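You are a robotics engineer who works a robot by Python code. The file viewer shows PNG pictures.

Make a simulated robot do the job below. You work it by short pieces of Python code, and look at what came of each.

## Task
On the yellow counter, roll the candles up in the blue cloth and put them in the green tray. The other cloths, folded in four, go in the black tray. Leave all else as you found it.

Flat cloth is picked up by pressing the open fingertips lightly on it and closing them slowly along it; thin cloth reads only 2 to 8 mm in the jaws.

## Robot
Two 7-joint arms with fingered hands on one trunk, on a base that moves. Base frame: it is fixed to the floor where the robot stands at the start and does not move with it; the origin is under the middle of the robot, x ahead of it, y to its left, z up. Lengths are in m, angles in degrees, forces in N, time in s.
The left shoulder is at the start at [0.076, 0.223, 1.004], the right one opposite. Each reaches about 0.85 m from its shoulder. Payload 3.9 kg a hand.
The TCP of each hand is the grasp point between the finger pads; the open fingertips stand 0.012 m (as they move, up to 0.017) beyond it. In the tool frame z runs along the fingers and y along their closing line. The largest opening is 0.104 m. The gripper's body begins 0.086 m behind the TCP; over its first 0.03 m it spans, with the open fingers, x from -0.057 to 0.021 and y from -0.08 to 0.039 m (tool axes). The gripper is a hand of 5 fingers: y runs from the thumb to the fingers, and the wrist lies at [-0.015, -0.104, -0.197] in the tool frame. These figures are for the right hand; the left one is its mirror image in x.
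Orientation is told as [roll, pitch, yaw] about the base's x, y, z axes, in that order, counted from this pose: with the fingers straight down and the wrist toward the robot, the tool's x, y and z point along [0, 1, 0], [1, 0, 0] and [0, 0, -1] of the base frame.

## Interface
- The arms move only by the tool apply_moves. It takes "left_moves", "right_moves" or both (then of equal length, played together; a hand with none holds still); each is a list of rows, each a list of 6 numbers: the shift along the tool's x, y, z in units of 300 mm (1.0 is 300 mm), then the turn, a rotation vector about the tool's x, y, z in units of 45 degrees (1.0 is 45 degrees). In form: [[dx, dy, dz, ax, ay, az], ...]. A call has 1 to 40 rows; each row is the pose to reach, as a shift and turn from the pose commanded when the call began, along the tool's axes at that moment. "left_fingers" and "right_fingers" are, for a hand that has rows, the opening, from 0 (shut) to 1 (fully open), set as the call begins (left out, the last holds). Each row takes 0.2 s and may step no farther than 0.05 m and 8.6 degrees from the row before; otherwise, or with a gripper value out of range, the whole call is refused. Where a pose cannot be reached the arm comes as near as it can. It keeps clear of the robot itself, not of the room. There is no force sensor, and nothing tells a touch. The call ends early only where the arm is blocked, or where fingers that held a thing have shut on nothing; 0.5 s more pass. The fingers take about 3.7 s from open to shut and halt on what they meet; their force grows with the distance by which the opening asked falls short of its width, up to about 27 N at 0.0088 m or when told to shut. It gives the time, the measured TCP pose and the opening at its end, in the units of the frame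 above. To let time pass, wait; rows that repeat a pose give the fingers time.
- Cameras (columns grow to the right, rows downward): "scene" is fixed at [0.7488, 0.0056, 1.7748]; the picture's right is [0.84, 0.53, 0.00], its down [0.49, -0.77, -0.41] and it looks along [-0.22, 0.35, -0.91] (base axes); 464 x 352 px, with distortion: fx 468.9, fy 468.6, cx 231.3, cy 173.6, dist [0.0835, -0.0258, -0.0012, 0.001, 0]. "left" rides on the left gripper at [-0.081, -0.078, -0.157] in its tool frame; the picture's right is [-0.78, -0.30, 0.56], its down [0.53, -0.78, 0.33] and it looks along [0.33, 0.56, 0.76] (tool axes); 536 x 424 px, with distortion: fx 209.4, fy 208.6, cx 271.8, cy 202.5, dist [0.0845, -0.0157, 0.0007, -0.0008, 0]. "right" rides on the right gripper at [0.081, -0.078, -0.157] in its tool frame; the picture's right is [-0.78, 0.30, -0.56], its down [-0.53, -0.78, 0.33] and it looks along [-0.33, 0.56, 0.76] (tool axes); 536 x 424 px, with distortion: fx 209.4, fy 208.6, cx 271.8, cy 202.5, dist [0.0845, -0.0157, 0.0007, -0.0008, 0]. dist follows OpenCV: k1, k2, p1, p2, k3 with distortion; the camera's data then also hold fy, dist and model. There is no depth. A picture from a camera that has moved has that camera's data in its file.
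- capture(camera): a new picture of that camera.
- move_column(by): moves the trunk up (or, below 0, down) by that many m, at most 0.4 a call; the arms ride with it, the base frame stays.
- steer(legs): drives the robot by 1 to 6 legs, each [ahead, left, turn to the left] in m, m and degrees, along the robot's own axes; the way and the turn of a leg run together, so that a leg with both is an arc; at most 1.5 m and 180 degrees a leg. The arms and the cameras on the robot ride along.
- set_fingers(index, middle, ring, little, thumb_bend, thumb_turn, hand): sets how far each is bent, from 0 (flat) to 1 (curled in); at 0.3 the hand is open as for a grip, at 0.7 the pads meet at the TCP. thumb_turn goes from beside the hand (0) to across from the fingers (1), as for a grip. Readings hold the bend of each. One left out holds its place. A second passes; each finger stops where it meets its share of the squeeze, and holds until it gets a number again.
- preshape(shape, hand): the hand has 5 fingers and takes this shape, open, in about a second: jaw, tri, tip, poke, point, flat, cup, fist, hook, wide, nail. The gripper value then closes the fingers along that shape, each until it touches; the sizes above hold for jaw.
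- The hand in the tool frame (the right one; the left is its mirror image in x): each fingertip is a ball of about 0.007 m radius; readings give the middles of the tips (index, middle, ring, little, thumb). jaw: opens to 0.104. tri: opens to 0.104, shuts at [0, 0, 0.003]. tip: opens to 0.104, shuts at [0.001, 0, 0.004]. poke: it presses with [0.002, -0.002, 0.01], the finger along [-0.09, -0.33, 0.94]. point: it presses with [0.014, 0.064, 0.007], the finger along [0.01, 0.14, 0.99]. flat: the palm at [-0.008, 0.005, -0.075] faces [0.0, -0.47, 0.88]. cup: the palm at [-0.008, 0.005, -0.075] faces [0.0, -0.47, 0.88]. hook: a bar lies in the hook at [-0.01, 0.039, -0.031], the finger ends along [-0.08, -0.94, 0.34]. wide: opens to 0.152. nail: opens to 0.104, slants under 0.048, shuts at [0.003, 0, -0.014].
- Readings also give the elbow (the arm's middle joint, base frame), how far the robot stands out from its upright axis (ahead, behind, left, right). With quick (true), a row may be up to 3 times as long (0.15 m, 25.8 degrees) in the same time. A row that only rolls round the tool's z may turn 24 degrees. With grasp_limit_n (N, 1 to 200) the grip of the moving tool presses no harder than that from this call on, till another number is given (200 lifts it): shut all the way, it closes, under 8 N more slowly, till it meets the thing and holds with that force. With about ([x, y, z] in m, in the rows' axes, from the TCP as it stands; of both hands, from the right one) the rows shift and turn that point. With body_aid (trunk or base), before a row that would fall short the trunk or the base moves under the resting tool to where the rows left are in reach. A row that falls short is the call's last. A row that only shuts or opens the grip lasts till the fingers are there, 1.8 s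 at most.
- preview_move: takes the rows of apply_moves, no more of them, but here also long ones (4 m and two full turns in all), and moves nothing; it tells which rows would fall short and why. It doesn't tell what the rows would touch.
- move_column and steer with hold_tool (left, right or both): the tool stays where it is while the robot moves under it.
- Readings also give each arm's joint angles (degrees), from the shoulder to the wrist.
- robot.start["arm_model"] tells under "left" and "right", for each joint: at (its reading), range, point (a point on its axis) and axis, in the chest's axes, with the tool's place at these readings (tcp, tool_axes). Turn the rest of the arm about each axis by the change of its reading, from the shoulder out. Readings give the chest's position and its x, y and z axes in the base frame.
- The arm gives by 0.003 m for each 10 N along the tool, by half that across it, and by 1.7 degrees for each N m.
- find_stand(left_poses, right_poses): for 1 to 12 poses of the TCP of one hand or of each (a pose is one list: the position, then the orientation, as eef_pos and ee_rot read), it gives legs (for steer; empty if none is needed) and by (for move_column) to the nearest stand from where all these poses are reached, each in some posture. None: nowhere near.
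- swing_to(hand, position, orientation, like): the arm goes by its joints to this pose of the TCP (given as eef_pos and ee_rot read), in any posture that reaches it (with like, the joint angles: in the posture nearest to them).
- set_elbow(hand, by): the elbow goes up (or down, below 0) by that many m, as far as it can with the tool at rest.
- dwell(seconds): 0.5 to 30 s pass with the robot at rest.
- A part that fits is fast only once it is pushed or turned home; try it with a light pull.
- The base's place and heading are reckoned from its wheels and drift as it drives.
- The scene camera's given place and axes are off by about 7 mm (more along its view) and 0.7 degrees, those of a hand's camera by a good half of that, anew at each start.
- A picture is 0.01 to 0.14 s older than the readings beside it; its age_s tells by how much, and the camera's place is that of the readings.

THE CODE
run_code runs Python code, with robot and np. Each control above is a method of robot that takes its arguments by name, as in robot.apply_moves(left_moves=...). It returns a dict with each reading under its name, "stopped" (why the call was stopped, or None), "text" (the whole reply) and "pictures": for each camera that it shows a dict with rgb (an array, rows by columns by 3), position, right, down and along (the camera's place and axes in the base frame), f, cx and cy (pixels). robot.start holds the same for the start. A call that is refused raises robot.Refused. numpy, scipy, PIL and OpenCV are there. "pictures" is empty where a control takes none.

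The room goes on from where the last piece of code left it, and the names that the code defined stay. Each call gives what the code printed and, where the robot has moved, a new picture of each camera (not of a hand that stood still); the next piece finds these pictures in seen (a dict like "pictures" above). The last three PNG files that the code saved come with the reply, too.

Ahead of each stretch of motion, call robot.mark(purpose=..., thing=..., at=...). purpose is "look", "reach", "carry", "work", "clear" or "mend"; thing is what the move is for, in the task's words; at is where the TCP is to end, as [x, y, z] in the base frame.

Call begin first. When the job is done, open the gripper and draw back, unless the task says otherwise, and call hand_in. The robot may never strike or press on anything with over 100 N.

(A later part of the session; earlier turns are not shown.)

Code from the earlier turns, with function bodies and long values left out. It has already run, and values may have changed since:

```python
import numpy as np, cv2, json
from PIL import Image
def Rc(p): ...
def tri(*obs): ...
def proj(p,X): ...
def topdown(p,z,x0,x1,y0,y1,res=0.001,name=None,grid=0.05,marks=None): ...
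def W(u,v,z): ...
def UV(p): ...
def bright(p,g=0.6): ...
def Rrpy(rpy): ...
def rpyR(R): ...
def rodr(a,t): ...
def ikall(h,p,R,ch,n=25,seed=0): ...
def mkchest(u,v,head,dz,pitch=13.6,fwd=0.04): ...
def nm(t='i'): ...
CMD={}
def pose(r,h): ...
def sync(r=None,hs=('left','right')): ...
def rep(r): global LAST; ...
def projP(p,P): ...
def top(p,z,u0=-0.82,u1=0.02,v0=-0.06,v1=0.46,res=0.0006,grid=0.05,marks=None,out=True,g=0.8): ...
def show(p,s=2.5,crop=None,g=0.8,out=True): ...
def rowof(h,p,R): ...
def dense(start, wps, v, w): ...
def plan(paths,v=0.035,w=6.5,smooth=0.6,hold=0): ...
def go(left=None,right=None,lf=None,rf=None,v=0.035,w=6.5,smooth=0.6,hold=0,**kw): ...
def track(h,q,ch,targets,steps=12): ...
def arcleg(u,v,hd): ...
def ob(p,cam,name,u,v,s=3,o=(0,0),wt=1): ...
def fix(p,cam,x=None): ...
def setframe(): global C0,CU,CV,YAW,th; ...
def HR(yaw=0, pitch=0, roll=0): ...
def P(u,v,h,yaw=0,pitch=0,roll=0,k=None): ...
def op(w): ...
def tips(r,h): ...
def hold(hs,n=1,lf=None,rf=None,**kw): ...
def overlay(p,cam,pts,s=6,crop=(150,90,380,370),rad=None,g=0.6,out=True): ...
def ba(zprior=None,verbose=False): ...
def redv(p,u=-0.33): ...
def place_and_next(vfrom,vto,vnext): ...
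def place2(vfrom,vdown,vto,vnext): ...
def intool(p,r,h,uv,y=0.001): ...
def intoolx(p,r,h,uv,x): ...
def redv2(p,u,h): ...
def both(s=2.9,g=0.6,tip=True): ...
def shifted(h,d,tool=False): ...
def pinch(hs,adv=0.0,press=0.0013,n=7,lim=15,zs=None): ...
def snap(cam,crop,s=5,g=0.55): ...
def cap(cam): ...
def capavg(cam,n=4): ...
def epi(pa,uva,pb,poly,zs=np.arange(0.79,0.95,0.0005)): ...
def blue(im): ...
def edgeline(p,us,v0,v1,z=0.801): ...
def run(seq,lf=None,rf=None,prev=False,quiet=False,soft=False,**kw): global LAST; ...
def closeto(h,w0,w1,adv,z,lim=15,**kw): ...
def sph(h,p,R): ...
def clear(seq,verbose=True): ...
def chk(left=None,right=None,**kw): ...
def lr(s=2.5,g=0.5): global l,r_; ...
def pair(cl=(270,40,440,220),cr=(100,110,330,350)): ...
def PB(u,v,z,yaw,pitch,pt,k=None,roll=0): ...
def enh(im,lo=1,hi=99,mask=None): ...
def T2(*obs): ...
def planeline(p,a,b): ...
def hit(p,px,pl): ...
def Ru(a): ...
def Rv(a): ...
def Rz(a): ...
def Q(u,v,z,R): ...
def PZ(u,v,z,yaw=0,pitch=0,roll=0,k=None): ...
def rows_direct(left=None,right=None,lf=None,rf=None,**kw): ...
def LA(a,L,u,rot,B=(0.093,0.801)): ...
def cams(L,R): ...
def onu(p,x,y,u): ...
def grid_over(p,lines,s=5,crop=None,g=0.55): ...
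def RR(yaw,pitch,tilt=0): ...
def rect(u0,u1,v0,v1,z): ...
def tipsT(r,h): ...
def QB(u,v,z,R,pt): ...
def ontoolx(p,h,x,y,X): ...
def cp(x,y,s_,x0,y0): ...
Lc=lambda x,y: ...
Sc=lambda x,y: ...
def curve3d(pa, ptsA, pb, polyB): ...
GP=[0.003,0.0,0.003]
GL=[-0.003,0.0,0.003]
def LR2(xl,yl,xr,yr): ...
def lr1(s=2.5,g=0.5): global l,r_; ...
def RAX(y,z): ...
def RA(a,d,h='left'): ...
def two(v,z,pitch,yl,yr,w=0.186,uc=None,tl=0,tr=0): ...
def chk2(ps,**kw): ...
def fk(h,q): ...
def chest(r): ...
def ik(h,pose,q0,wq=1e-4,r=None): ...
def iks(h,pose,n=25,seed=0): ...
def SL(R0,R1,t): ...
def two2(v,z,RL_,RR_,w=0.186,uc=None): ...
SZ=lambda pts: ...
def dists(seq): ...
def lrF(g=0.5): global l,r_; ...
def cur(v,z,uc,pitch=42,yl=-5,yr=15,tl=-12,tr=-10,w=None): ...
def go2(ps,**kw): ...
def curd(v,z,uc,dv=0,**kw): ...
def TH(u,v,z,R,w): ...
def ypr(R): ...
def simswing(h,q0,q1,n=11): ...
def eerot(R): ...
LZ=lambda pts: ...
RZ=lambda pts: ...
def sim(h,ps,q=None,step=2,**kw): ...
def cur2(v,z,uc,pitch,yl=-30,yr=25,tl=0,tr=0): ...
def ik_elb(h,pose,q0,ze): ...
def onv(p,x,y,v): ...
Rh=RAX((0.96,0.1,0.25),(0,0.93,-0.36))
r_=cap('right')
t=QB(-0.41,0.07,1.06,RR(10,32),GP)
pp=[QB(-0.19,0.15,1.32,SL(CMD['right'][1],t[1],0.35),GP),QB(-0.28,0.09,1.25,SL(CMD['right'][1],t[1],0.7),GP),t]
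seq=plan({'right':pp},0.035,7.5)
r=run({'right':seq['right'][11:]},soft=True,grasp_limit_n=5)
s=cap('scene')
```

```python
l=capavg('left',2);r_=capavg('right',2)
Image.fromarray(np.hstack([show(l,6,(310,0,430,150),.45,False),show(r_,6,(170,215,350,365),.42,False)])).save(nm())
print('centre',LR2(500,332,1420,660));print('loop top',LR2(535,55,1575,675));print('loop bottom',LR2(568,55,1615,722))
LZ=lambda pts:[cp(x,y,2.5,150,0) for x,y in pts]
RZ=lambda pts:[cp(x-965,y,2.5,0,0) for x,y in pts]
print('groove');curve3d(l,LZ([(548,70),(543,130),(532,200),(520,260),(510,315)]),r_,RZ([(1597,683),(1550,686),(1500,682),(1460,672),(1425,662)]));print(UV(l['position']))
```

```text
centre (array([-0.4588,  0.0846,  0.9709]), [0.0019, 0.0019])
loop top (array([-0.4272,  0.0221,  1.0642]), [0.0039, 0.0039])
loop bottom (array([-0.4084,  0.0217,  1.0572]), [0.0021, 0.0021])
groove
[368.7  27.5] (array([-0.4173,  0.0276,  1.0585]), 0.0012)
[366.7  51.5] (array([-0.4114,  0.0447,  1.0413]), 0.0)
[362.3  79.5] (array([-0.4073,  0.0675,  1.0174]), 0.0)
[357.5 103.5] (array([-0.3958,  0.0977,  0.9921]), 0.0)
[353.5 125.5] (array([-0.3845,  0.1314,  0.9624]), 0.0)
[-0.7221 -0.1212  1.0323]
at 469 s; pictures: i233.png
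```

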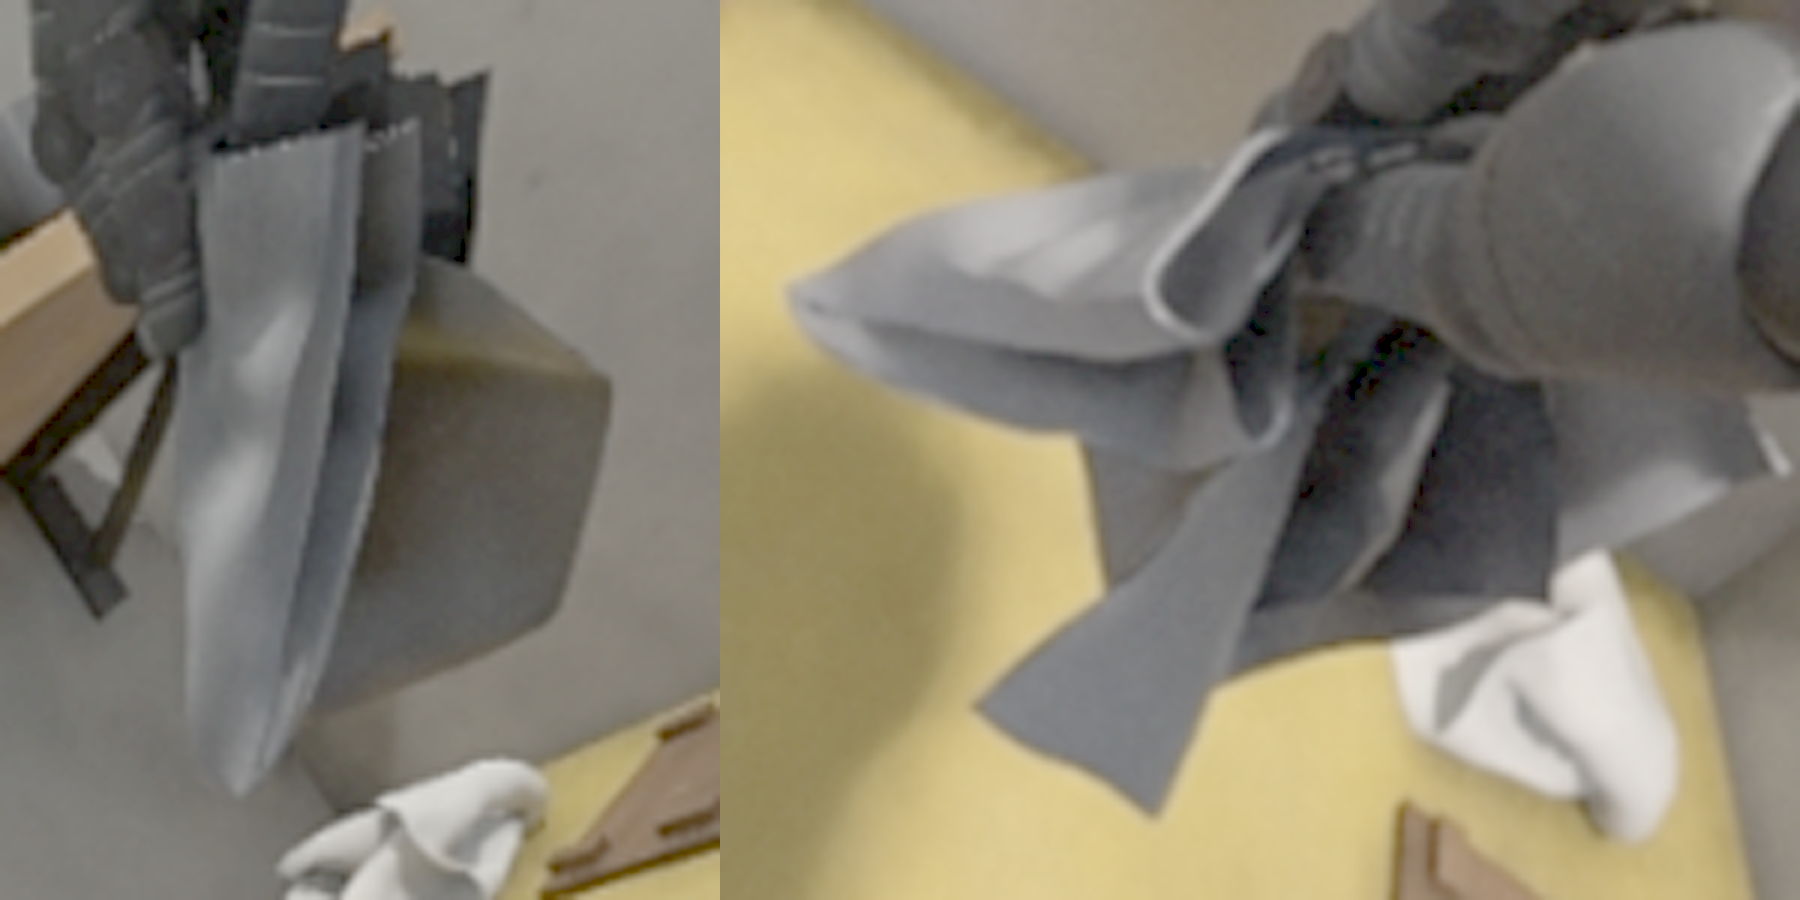

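```python
LZ=lambda pts:[cp(x,y,6,310,0) for x,y in pts]
RZ=lambda pts:[cp(x-720,y,6,170,215) for x,y in pts]
for a_ in [(610,378),(557,612),(310,715),(470,268)]:
    print(a_,[T2((l,*LZ([a_])[0]),(r_,*RZ([b_])[0])) for b_ in [(975,705),(1155,820),(1108,590),(1550,597)]])
E0=np.array([-0.459,0.085,0.971]);E1=np.array([-0.419,0.022,1.061])
e_=(E1-E0)/np.linalg.norm(E1-E0)
zt=np.array([0.68,0.66,0.2]);zt-=e_*(e_@zt);zt/=np.linalg.norm(zt);yt=np.cross(zt,-e_)
Rl=RAX(yt,zt);print(ypr(Rl))
GB=E0+0.05*e_+0.016*zt;print(GB)
gl=QB(*GB,Rl,GL);pre=QB(*(GB-0.05*zt),Rl,GL)
T_=[tuple(GB+0.025*yt),tuple(GB-0.026*yt)]
m=[([tuple(E0),tuple(E1)],(255,0,0),''),([tuple(GB)],(0,255,0),'G'),([T_[0]],(0,255,255),'i'),([T_[1]],(0,255,255),'t')]
grid_over(r_,m,6,(170,215,350,365),0.42);grid_over(l,m,6,(310,0,430,150),0.45)
seq=plan({'left':[pre,gl]},0.035,7.5);clear(seq);sim('left',seq['left'],step=4);
```

```text
(610, 378) [(array([-0.4093,  0.0145,  1.0001]), [0.0026, 0.0026]), (array([-0.3786,  0.0231,  0.9949]), [0.002, 0.002]), (array([-0.3976,  0.0261,  1.003 ]), [0.0101, 0.0101]), (array([-0.3123,  0.0683,  0.9995]), [0.0179, 0.0179])]
(557, 612) [(array([-0.3962,  0.0445,  0.9611]), [0.0003, 0.0003]), (array([-0.3554,  0.059 ,  0.9501]), [0.0059, 0.0059]), (array([-0.3802,  0.0614,  0.9623]), [0.0097, 0.0097]), (array([-0.2559,  0.1327,  0.9424]), [0.0204, 0.0204])]
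(310, 715) [(array([-0.4053,  0.0706,  0.9627]), [0.0252, 0.0252]), (array([-0.3699,  0.0832,  0.9563]), [0.0346, 0.0346]), (array([-0.3834,  0.0957,  0.9595]), [0.0169, 0.0169]), (array([-0.2346,  0.1996,  0.9305]), [0.0165, 0.0165])]
(470, 268) [(array([-0.4212,  0.0088,  1.0275]), [0.0093, 0.0093]), (array([-0.3975,  0.0146,  1.0261]), [0.0141, 0.0141]), (array([-0.4099,  0.0199,  1.0298]), [0.0034, 0.0034]), (array([-0.3377,  0.0566,  1.0314]), [0.0001, 0.0001])]
(array([-0.34,  0.54, -0.77]), array([-0.64,  0.47,  0.61]), array([0.69, 0.7 , 0.18]))
[-0.4308  0.0692  1.0124]
clear {}
l [-0.599  0.045  0.975] [ 23  40 -60 113 116  26 -60] 0.0 [-1.03 -0.25  1.  ]
l [-0.525  0.039  0.989] [ 20  20 -64  97  82  46 -22] 0.0 [-0.93 -0.26  0.95]
l [-0.447  0.056  1.006] [ 24  -3 -66  70  73  65  -2] 0.0 [-0.8  -0.24  0.95]
l [-0.434  0.069  1.01 ] [ 26  -6 -66  66  73  65   0] 0.0 [-0.78 -0.23  0.95]
at 469 s; pictures: i234.png, i235.png
```

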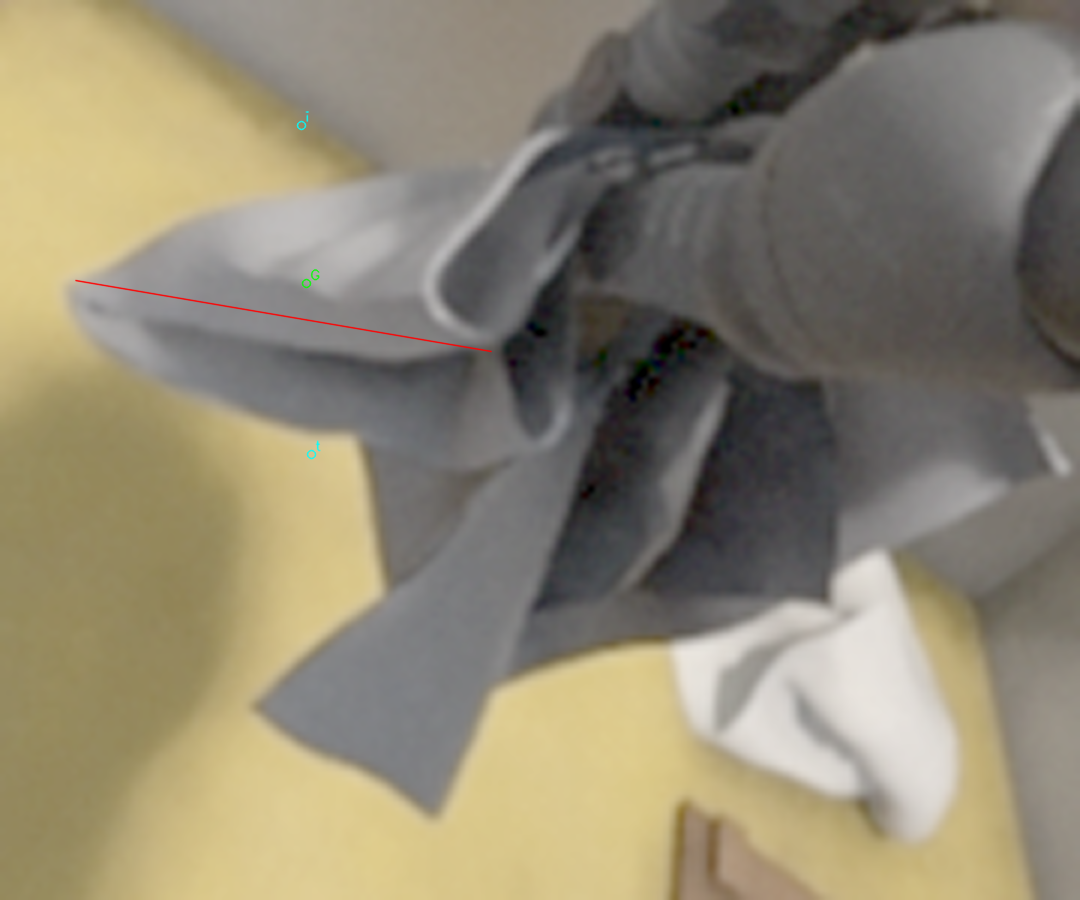

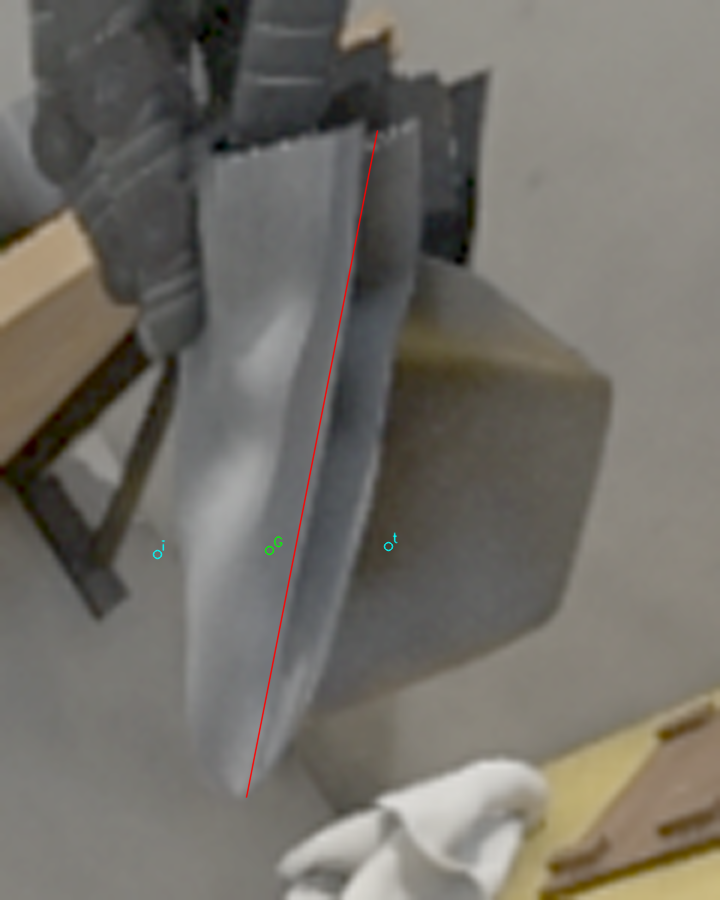

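```python
GB=E0+0.054*e_+0.015*zt-0.003*yt
gl=QB(*GB,Rl,GL);pre=QB(*(GB-0.05*zt),Rl,GL)
robot.mark(purpose='mend',thing='grey cloth',at=list(map(float,gl[0])))
r=go(left=[pre,gl+(0.5,)],w=7.5,lf=op(0.044),soft=True)
l=cap('left');r_=cap('right')
Image.fromarray(np.hstack([show(l,6,(210,160,370,320),.42,False),show(r_,6,(160,200,320,360),.42,False)])).save(nm())
```

```text
t 472.9 stopped None
  left uvz [-0.4313  0.0634  1.0128] rot [-103.5, -37.6, 155.2] w 0.0428 elb [-0.78 -0.23  0.96] q [28, -5, -69, 68, 76, 68, -2]
  right uvz [-0.4051  0.0692  1.063 ] rot [0.1, -32.0, 111.5] w 0.0 elb [-0.24 -0.31  0.98] q [21, 29, -15, 128, 21, -69, 20]
at 473 s; pictures: scene, left, i236.png
```

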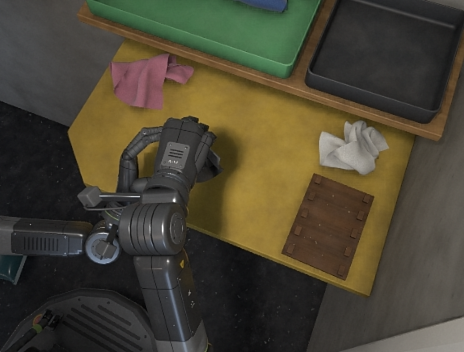

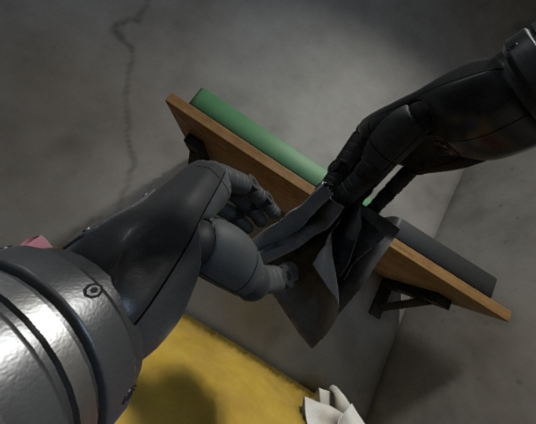

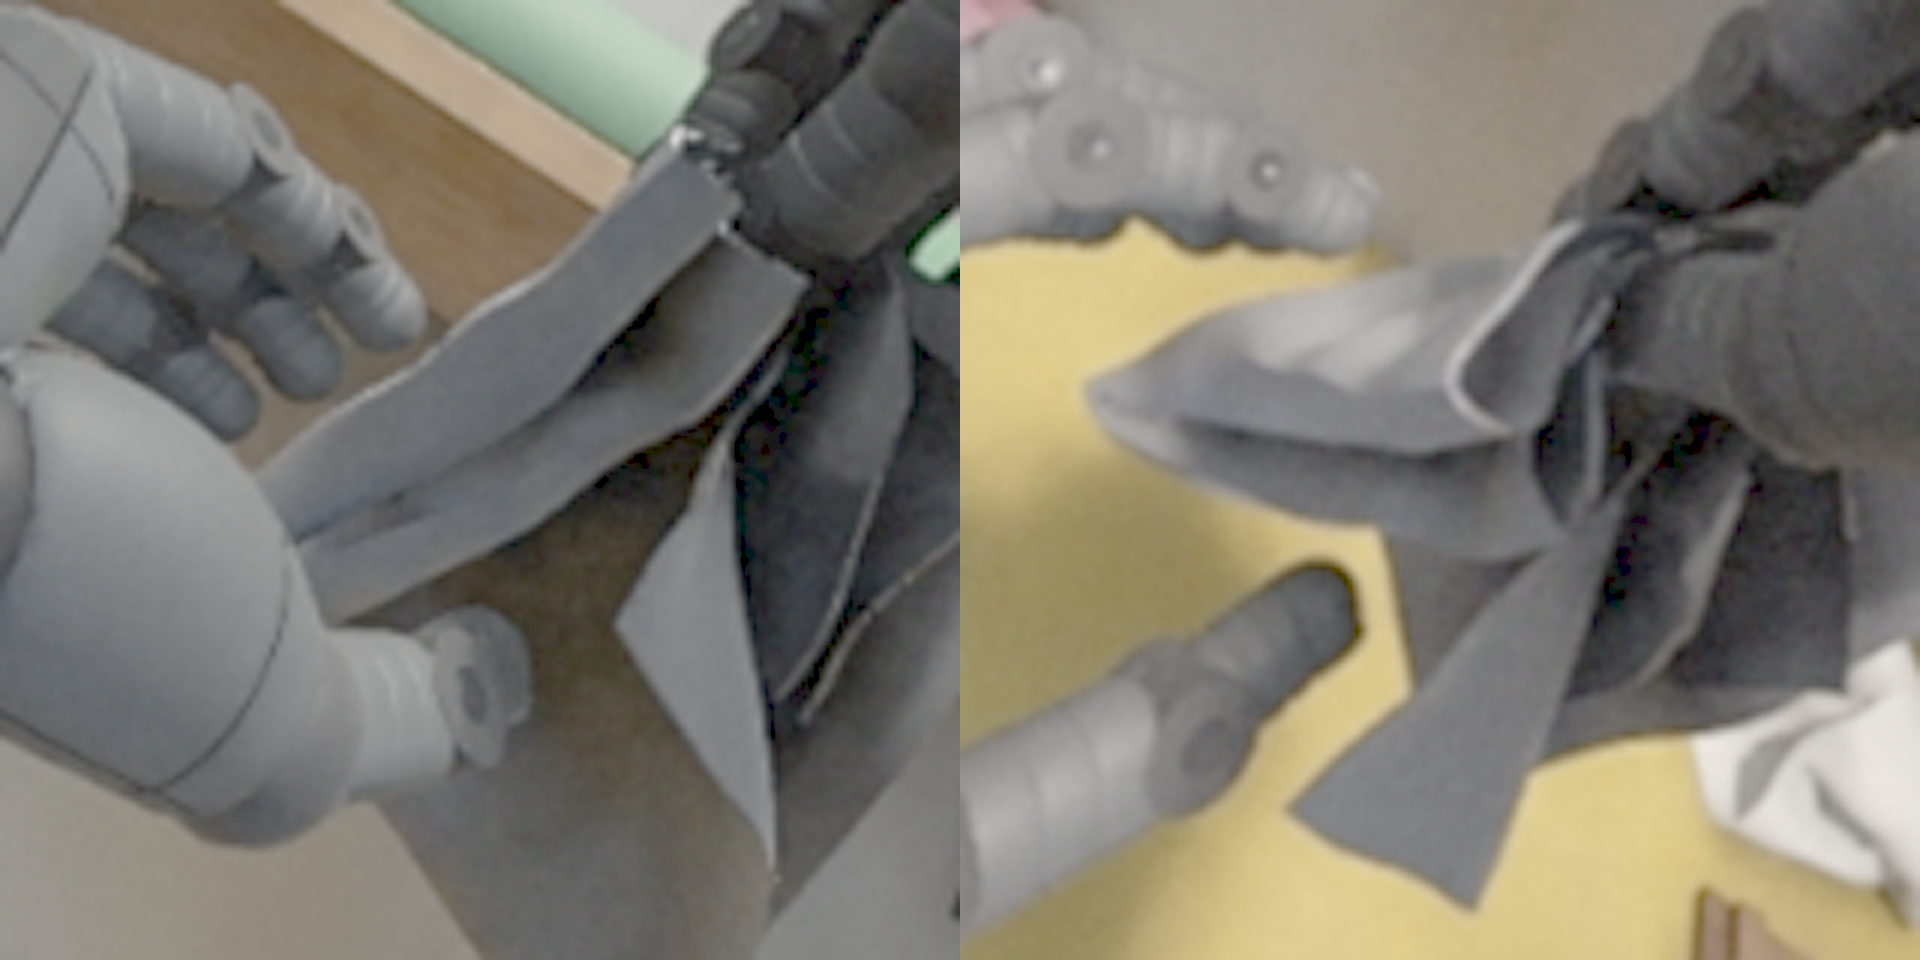

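```python
g2=QB(*(GB+0.005*zt),Rl,GL)
r=run({'left':[g2]*9},lf=0.0,soft=True,grasp_limit_n=8)
print(tipsT(r,'left'))
l=cap('left');r_=cap('right')
Image.fromarray(np.hstack([show(l,6,(210,160,370,320),.42,False),show(r_,6,(160,200,320,360),.42,False)])).save(nm())
```

```text
t 475.1 stopped None
  left uvz [-0.428   0.0674  1.0132] rot [-103.5, -37.6, 155.2] w 0.0 elb [-0.78 -0.22  0.96] q [29, -5, -71, 67, 78, 69, -2]
  right uvz [-0.4051  0.0692  1.0629] rot [0.1, -31.9, 111.5] w 0.0 elb [-0.24 -0.31  0.98] q [21, 29, -15, 128, 21, -69, 20]
[[-0.007   0.005   0.0051]
 [ 0.0088  0.0054  0.0045]
 [ 0.0265  0.0006  0.0003]
 [ 0.0414  0.0022 -0.0125]
 [-0.0028 -0.01    0.0042]]
at 476 s; pictures: scene, left, i237.png
```

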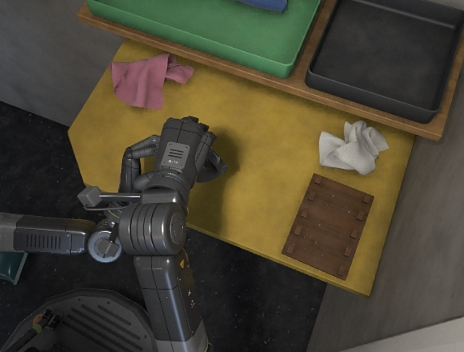

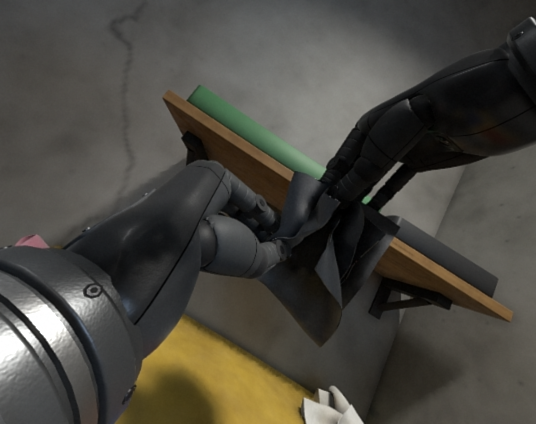

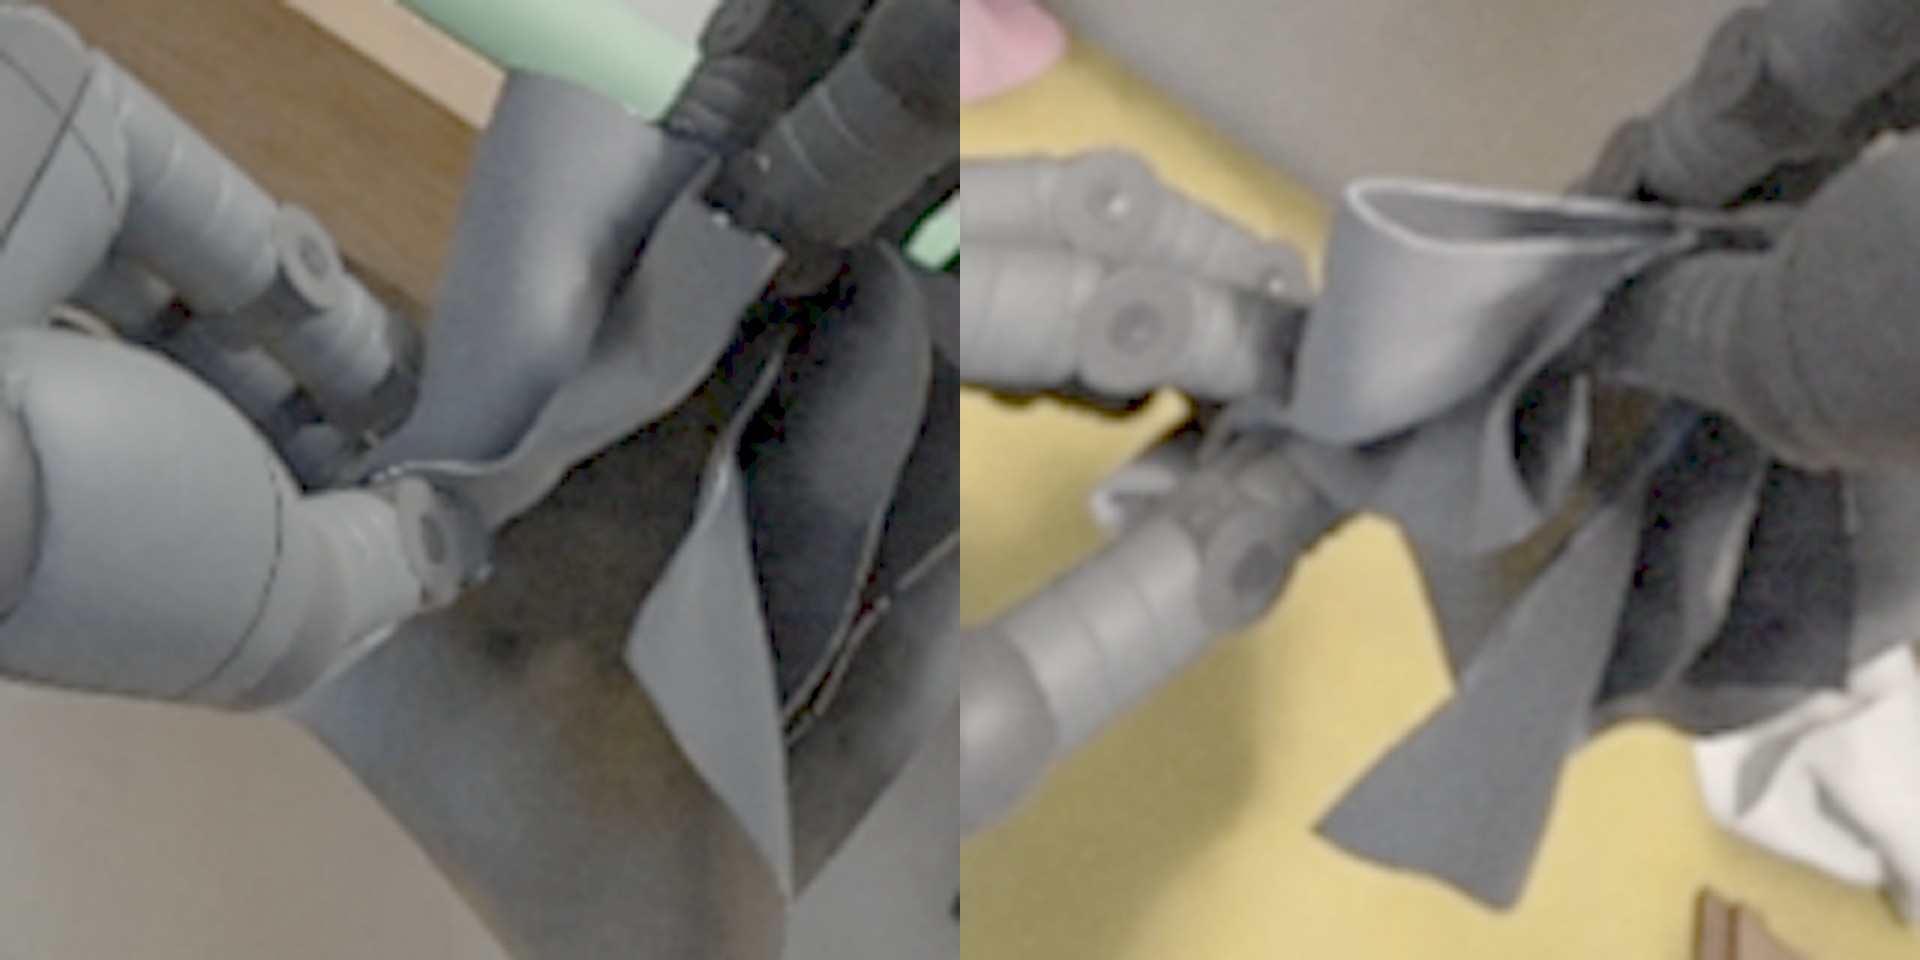

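```python
L0=CMD['left'];R0=CMD['right']
Lh=QB(-0.48,0.09,0.99,RR(-8,28),GL);Rv_=QB(-0.31,0.02,0.95,RR(40,50),GP)
lp=[L0,L0,(L0[0]+np.array([0,0,-0.012]),L0[1]),QB(-0.455,0.08,0.995,SL(L0[1],Lh[1],0.3),GL),Lh]
rp=[R0,shifted('right',(0.001,-0.002,0.003))+(0.05,),shifted('right',(0.01,-0.025,0.035)),QB(-0.33,0.02,1.05,SL(R0[1],Rv_[1],0.6),GP),Rv_]
seq=plan({'left':lp,'right':rp},0.03,7);clear(seq);sim('left',seq['left'],step=5);sim('right',seq['right'],step=5);chk(left=lp,right=rp,v=0.03,w=7)
```

```text
clear {}
l [-0.433  0.07   0.999] [ 29  -3 -70  68  80  66  -5] 0.0 [-0.79 -0.22  0.96]
l [-0.464  0.081  0.993] [ 28   7 -65  96 120  54 -66] 0.0 [-0.85 -0.22  0.96]
l [-0.479  0.087  0.993] [  40    3  -64  100  156   78 -110] 0.0 [-0.82 -0.16  1.  ]
l [-0.483  0.089  0.993] [  44    0  -64   97  162   86 -118] 0.0 [-0.8  -0.15  1.01]
r [-0.386  0.041  1.089] [ 19  34  -9 133  30 -68  18] 0.0 [-0.21 -0.33  0.99]
r [-0.322  0.02   1.029] [ -4  43   8 117  87 -37 -36] 0.0 [-0.17 -0.44  1.  ]
r [-0.31   0.02   0.969] [ -3  33  11 102 106 -49 -68] 0.0 [-0.22 -0.44  0.97]
r [-0.306  0.02   0.952] [ -2  31  11  97 110 -53 -75] 0.0 [-0.22 -0.43  0.96]
clear {}
18 rows every row is in reach
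left
at 476 s; pictures: scene
```

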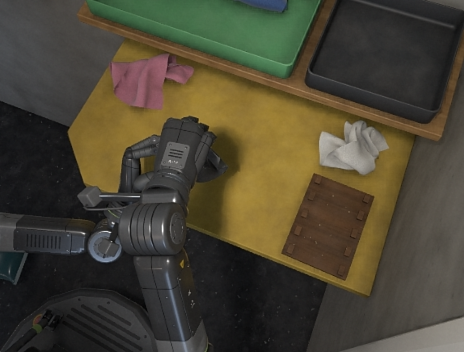

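```python
robot.mark(purpose='mend',thing='grey cloth',at=list(map(float,Lh[0])))
r=run(seq,rf=op(0.04),soft=True)
l=cap('left');r_=cap('right');s=cap('scene')
Image.fromarray(np.hstack([show(l,4,(200,170,440,424),.42,False),show(r_,4,(0,50,240,304),.42,False)])).save(nm());show(s,7,(90,70,230,200),0.55)
```

```text
t 481.0 stopped None
  left uvz [-0.4831  0.0883  0.9939] rot [-0.2, -28.2, 93.6] w 0.0 elb [-0.8  -0.16  1.  ] q [41, -2, -61, 98, 159, 85, -121]
  right uvz [-0.3061  0.0198  0.9524] rot [0.0, -50.1, 141.5] w 0.0394 elb [-0.21 -0.44  0.98] q [-3, 36, 8, 98, 115, -49, -77]
at 482 s; pictures: scene, right, left, i238.png, im239.png
```

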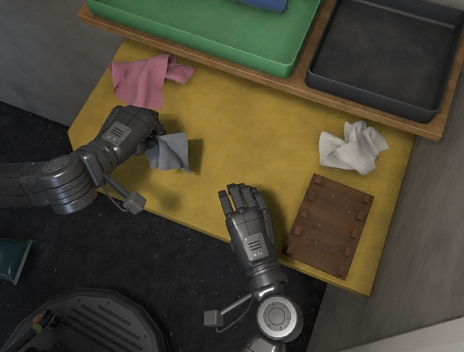

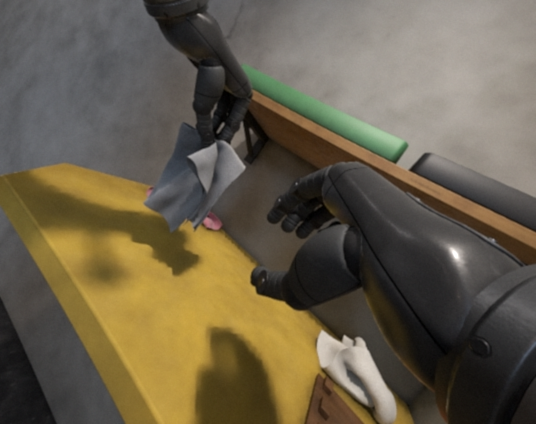

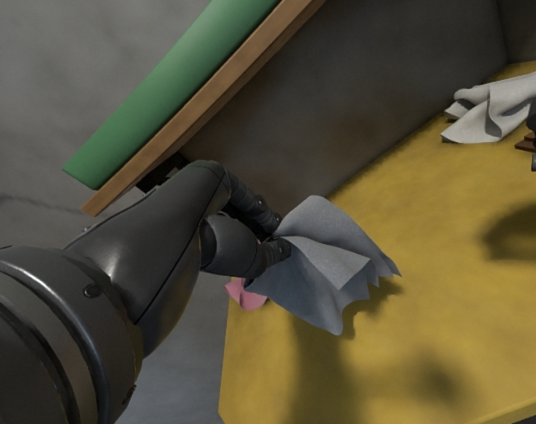

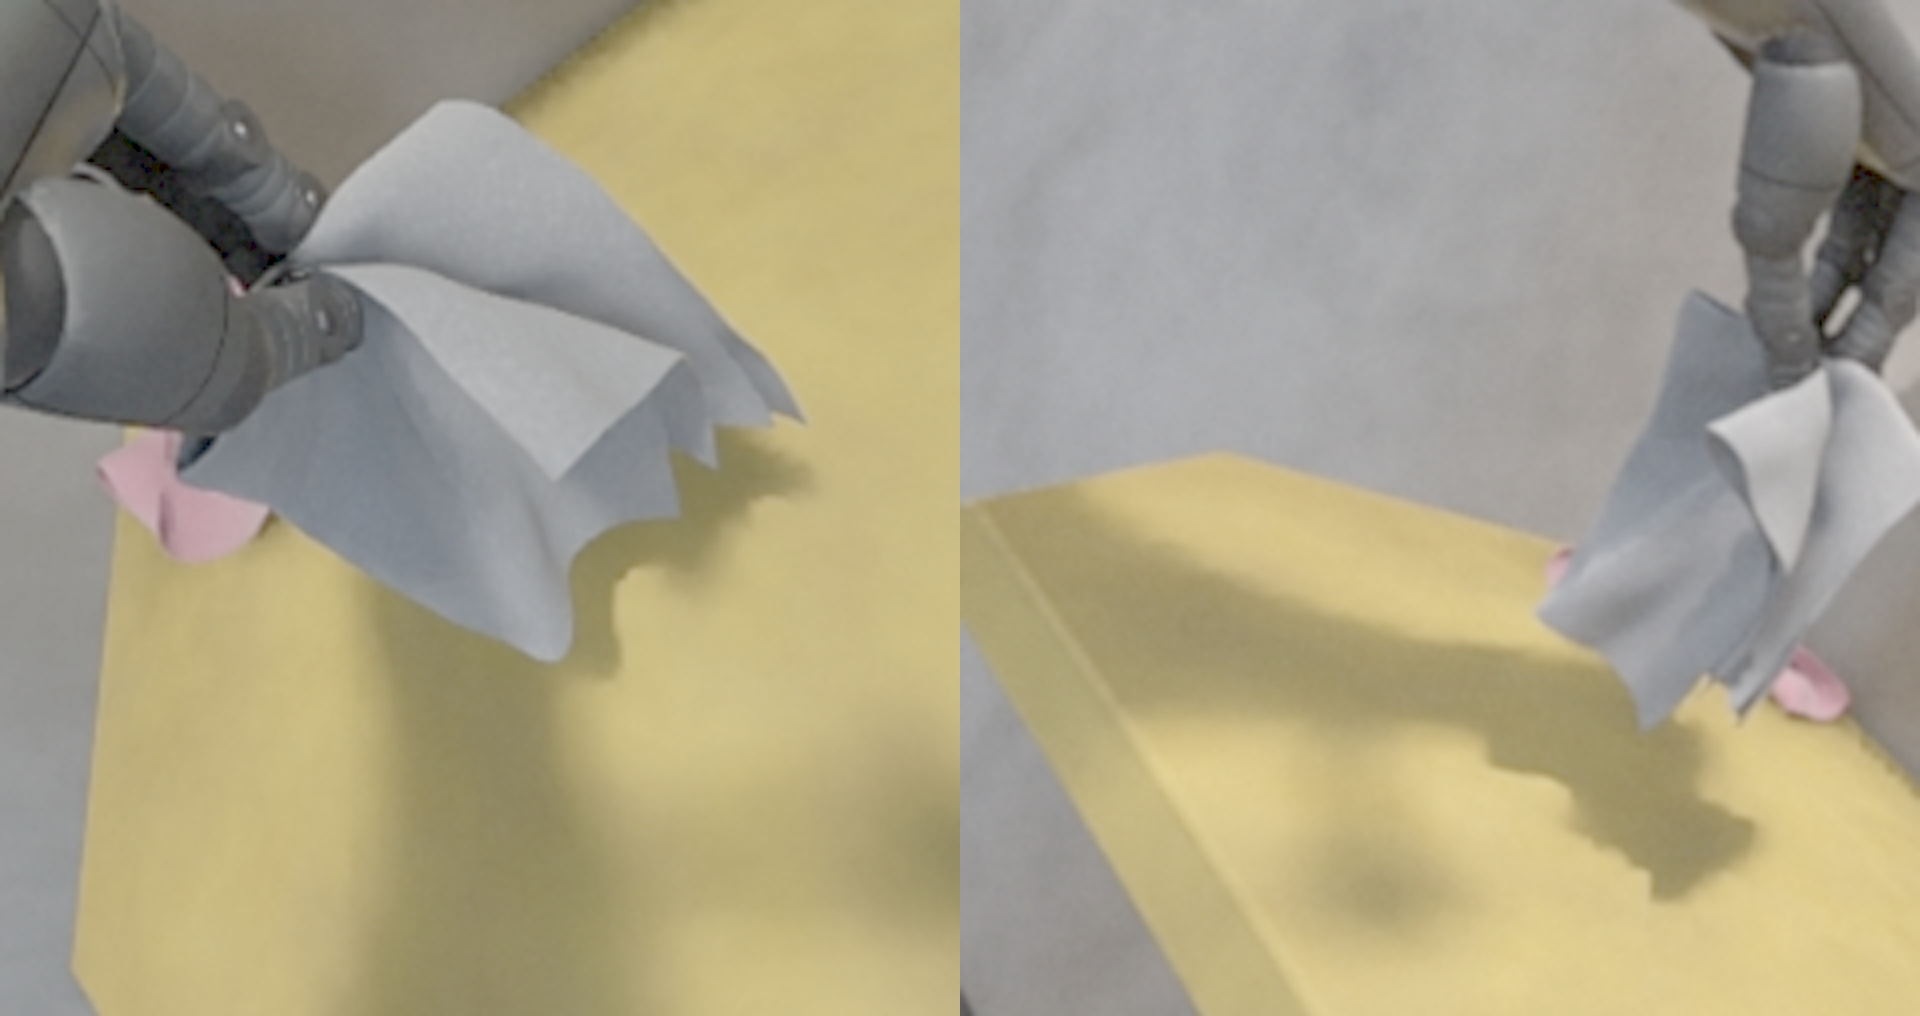

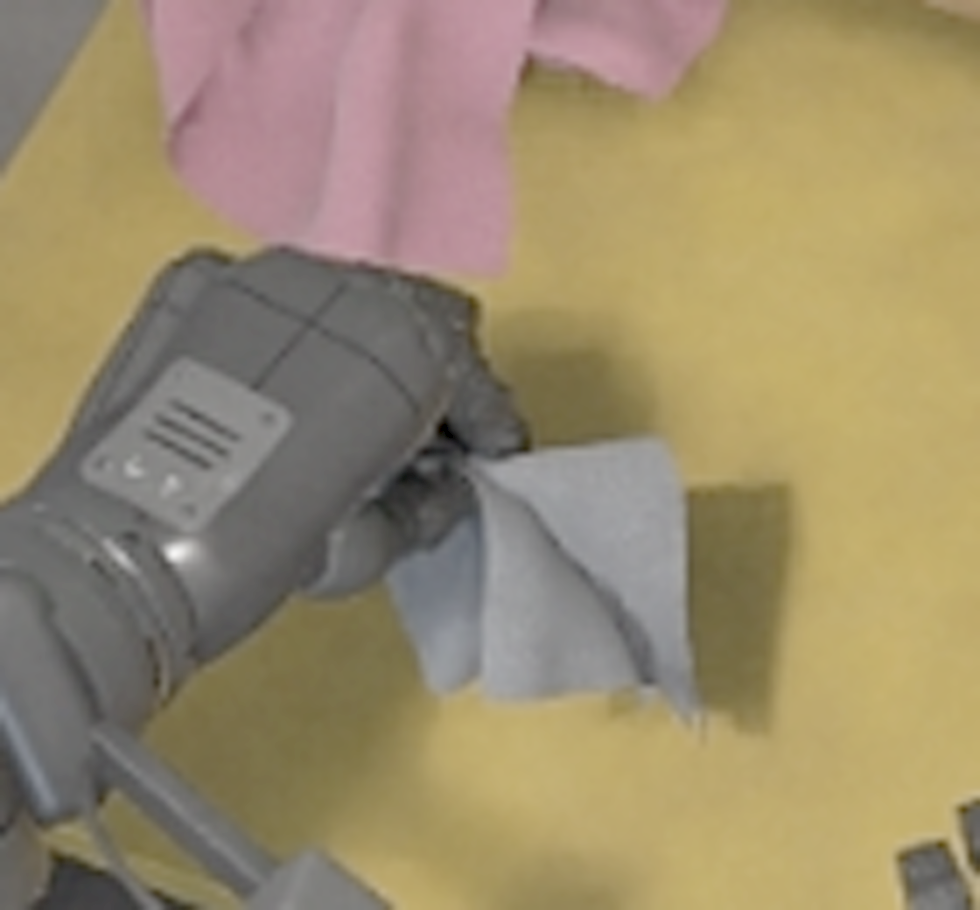

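```python
print(T2((l,*cp(805,422,4,200,170)),(r_,*cp(1740-960,722,4,0,50))),T2((l,*cp(678,516,4,200,170)),(r_,*cp(1645-960,730,4,0,50))),T2((l,*cp(555,660,4,200,170)),(r_,*cp(1538-960,612,4,0,50))),T2((l,*cp(180,480,4,200,170)),(r_,*cp(1692-960,292,4,0,50))),T2((l,*cp(555,478,4,200,170)),(r_,*cp(1710-960,428,4,0,50))))
lp=[QB(-0.48,0.125,0.95,RR(-5,34),GL),QB(-0.48,0.11,0.905,RR(-4,42),GL)+(0.7,),QB(-0.48,0.05,0.878,RR(-3,50),GL)+(0.7,),QB(-0.48,-0.008,0.852,RR(-2,58),GL)+(0.7,),QB(-0.48,-0.016,0.818,RR(-2,64),GL)+(0.6,)]
seq=plan({'left':lp},0.025,6);clear(seq);sim('left',seq['left'],step=4);chk(left=lp,v=0.025)
```

```text
(array([-0.416 ,  0.0736,  0.8863]), [0.0013, 0.0013]) (array([-0.4585,  0.0912,  0.8516]), [0.0015, 0.0015]) (array([-0.5028,  0.064 ,  0.8696]), [0.0014, 0.0014]) (array([-0.5209,  0.0578,  0.9933]), [0.0002, 0.0002]) (array([-0.4583,  0.0355,  0.9634]), [0.0012, 0.0012])
clear {}
l [-0.483  0.116  0.931] [  37   -1  -67   85  144   73 -106] 0.0 [-0.8  -0.18  0.99]
l [-0.483  0.069  0.89 ] [ 31   0 -75  82 125  76 -92] 0.0 [-0.81 -0.21  0.96]
l [-0.483  0.006  0.861] [ 24  -1 -84  78 111  84 -82] 0.0 [-0.8  -0.25  0.94]
l [-0.483 -0.019  0.819] [ 22  -6 -90  61 101  89 -68] 0.0 [-0.78 -0.27  0.94]
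clear {}
17 rows every row is in reach
left
at 482 s; pictures: scene
```

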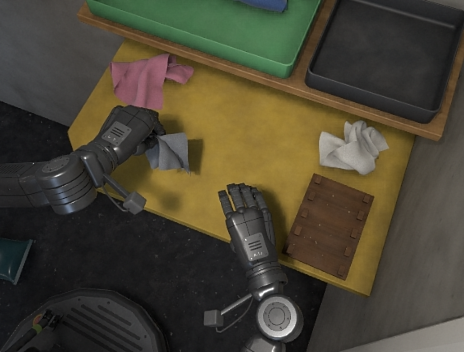

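```python
lp=[QB(-0.48,0.155,0.955,RR(-5,36),GL),QB(-0.48,0.125,0.922,RR(-4,44),GL)+(0.8,),QB(-0.48,0.06,0.886,RR(-3,52),GL)+(0.8,),QB(-0.48,-0.006,0.856,RR(-2,58),GL)+(0.8,),QB(-0.48,-0.012,0.819,RR(-2,64),GL)+(0.6,)]
robot.mark(purpose='mend',thing='grey cloth',at=list(map(float,lp[-1][0])))
r=go(left=lp,v=0.025,soft=True)
l=cap('left');r_=cap('right');s=capavg('scene',2)
Image.fromarray(np.hstack([show(l,4,(180,140,420,380),.42,False),show(r_,4,(0,150,240,390),.45,False)])).save(nm());top(s,0.805,-0.62,-0.32,-0.1,0.16,res=0.0004)
```

```text
t 486.9 stopped None
  left uvz [-0.4818 -0.0151  0.8215] rot [-1.1, -64.1, 100.3] w 0.0 elb [-0.78 -0.27  0.94] q [21, -6, -88, 62, 99, 88, -68]
  right uvz [-0.306   0.0192  0.9524] rot [0.0, -50.2, 141.5] w 0.0394 elb [-0.21 -0.44  0.98] q [-3, 36, 8, 98, 115, -49, -77]
at 487 s; pictures: scene, left, i240.png, top241.png
```

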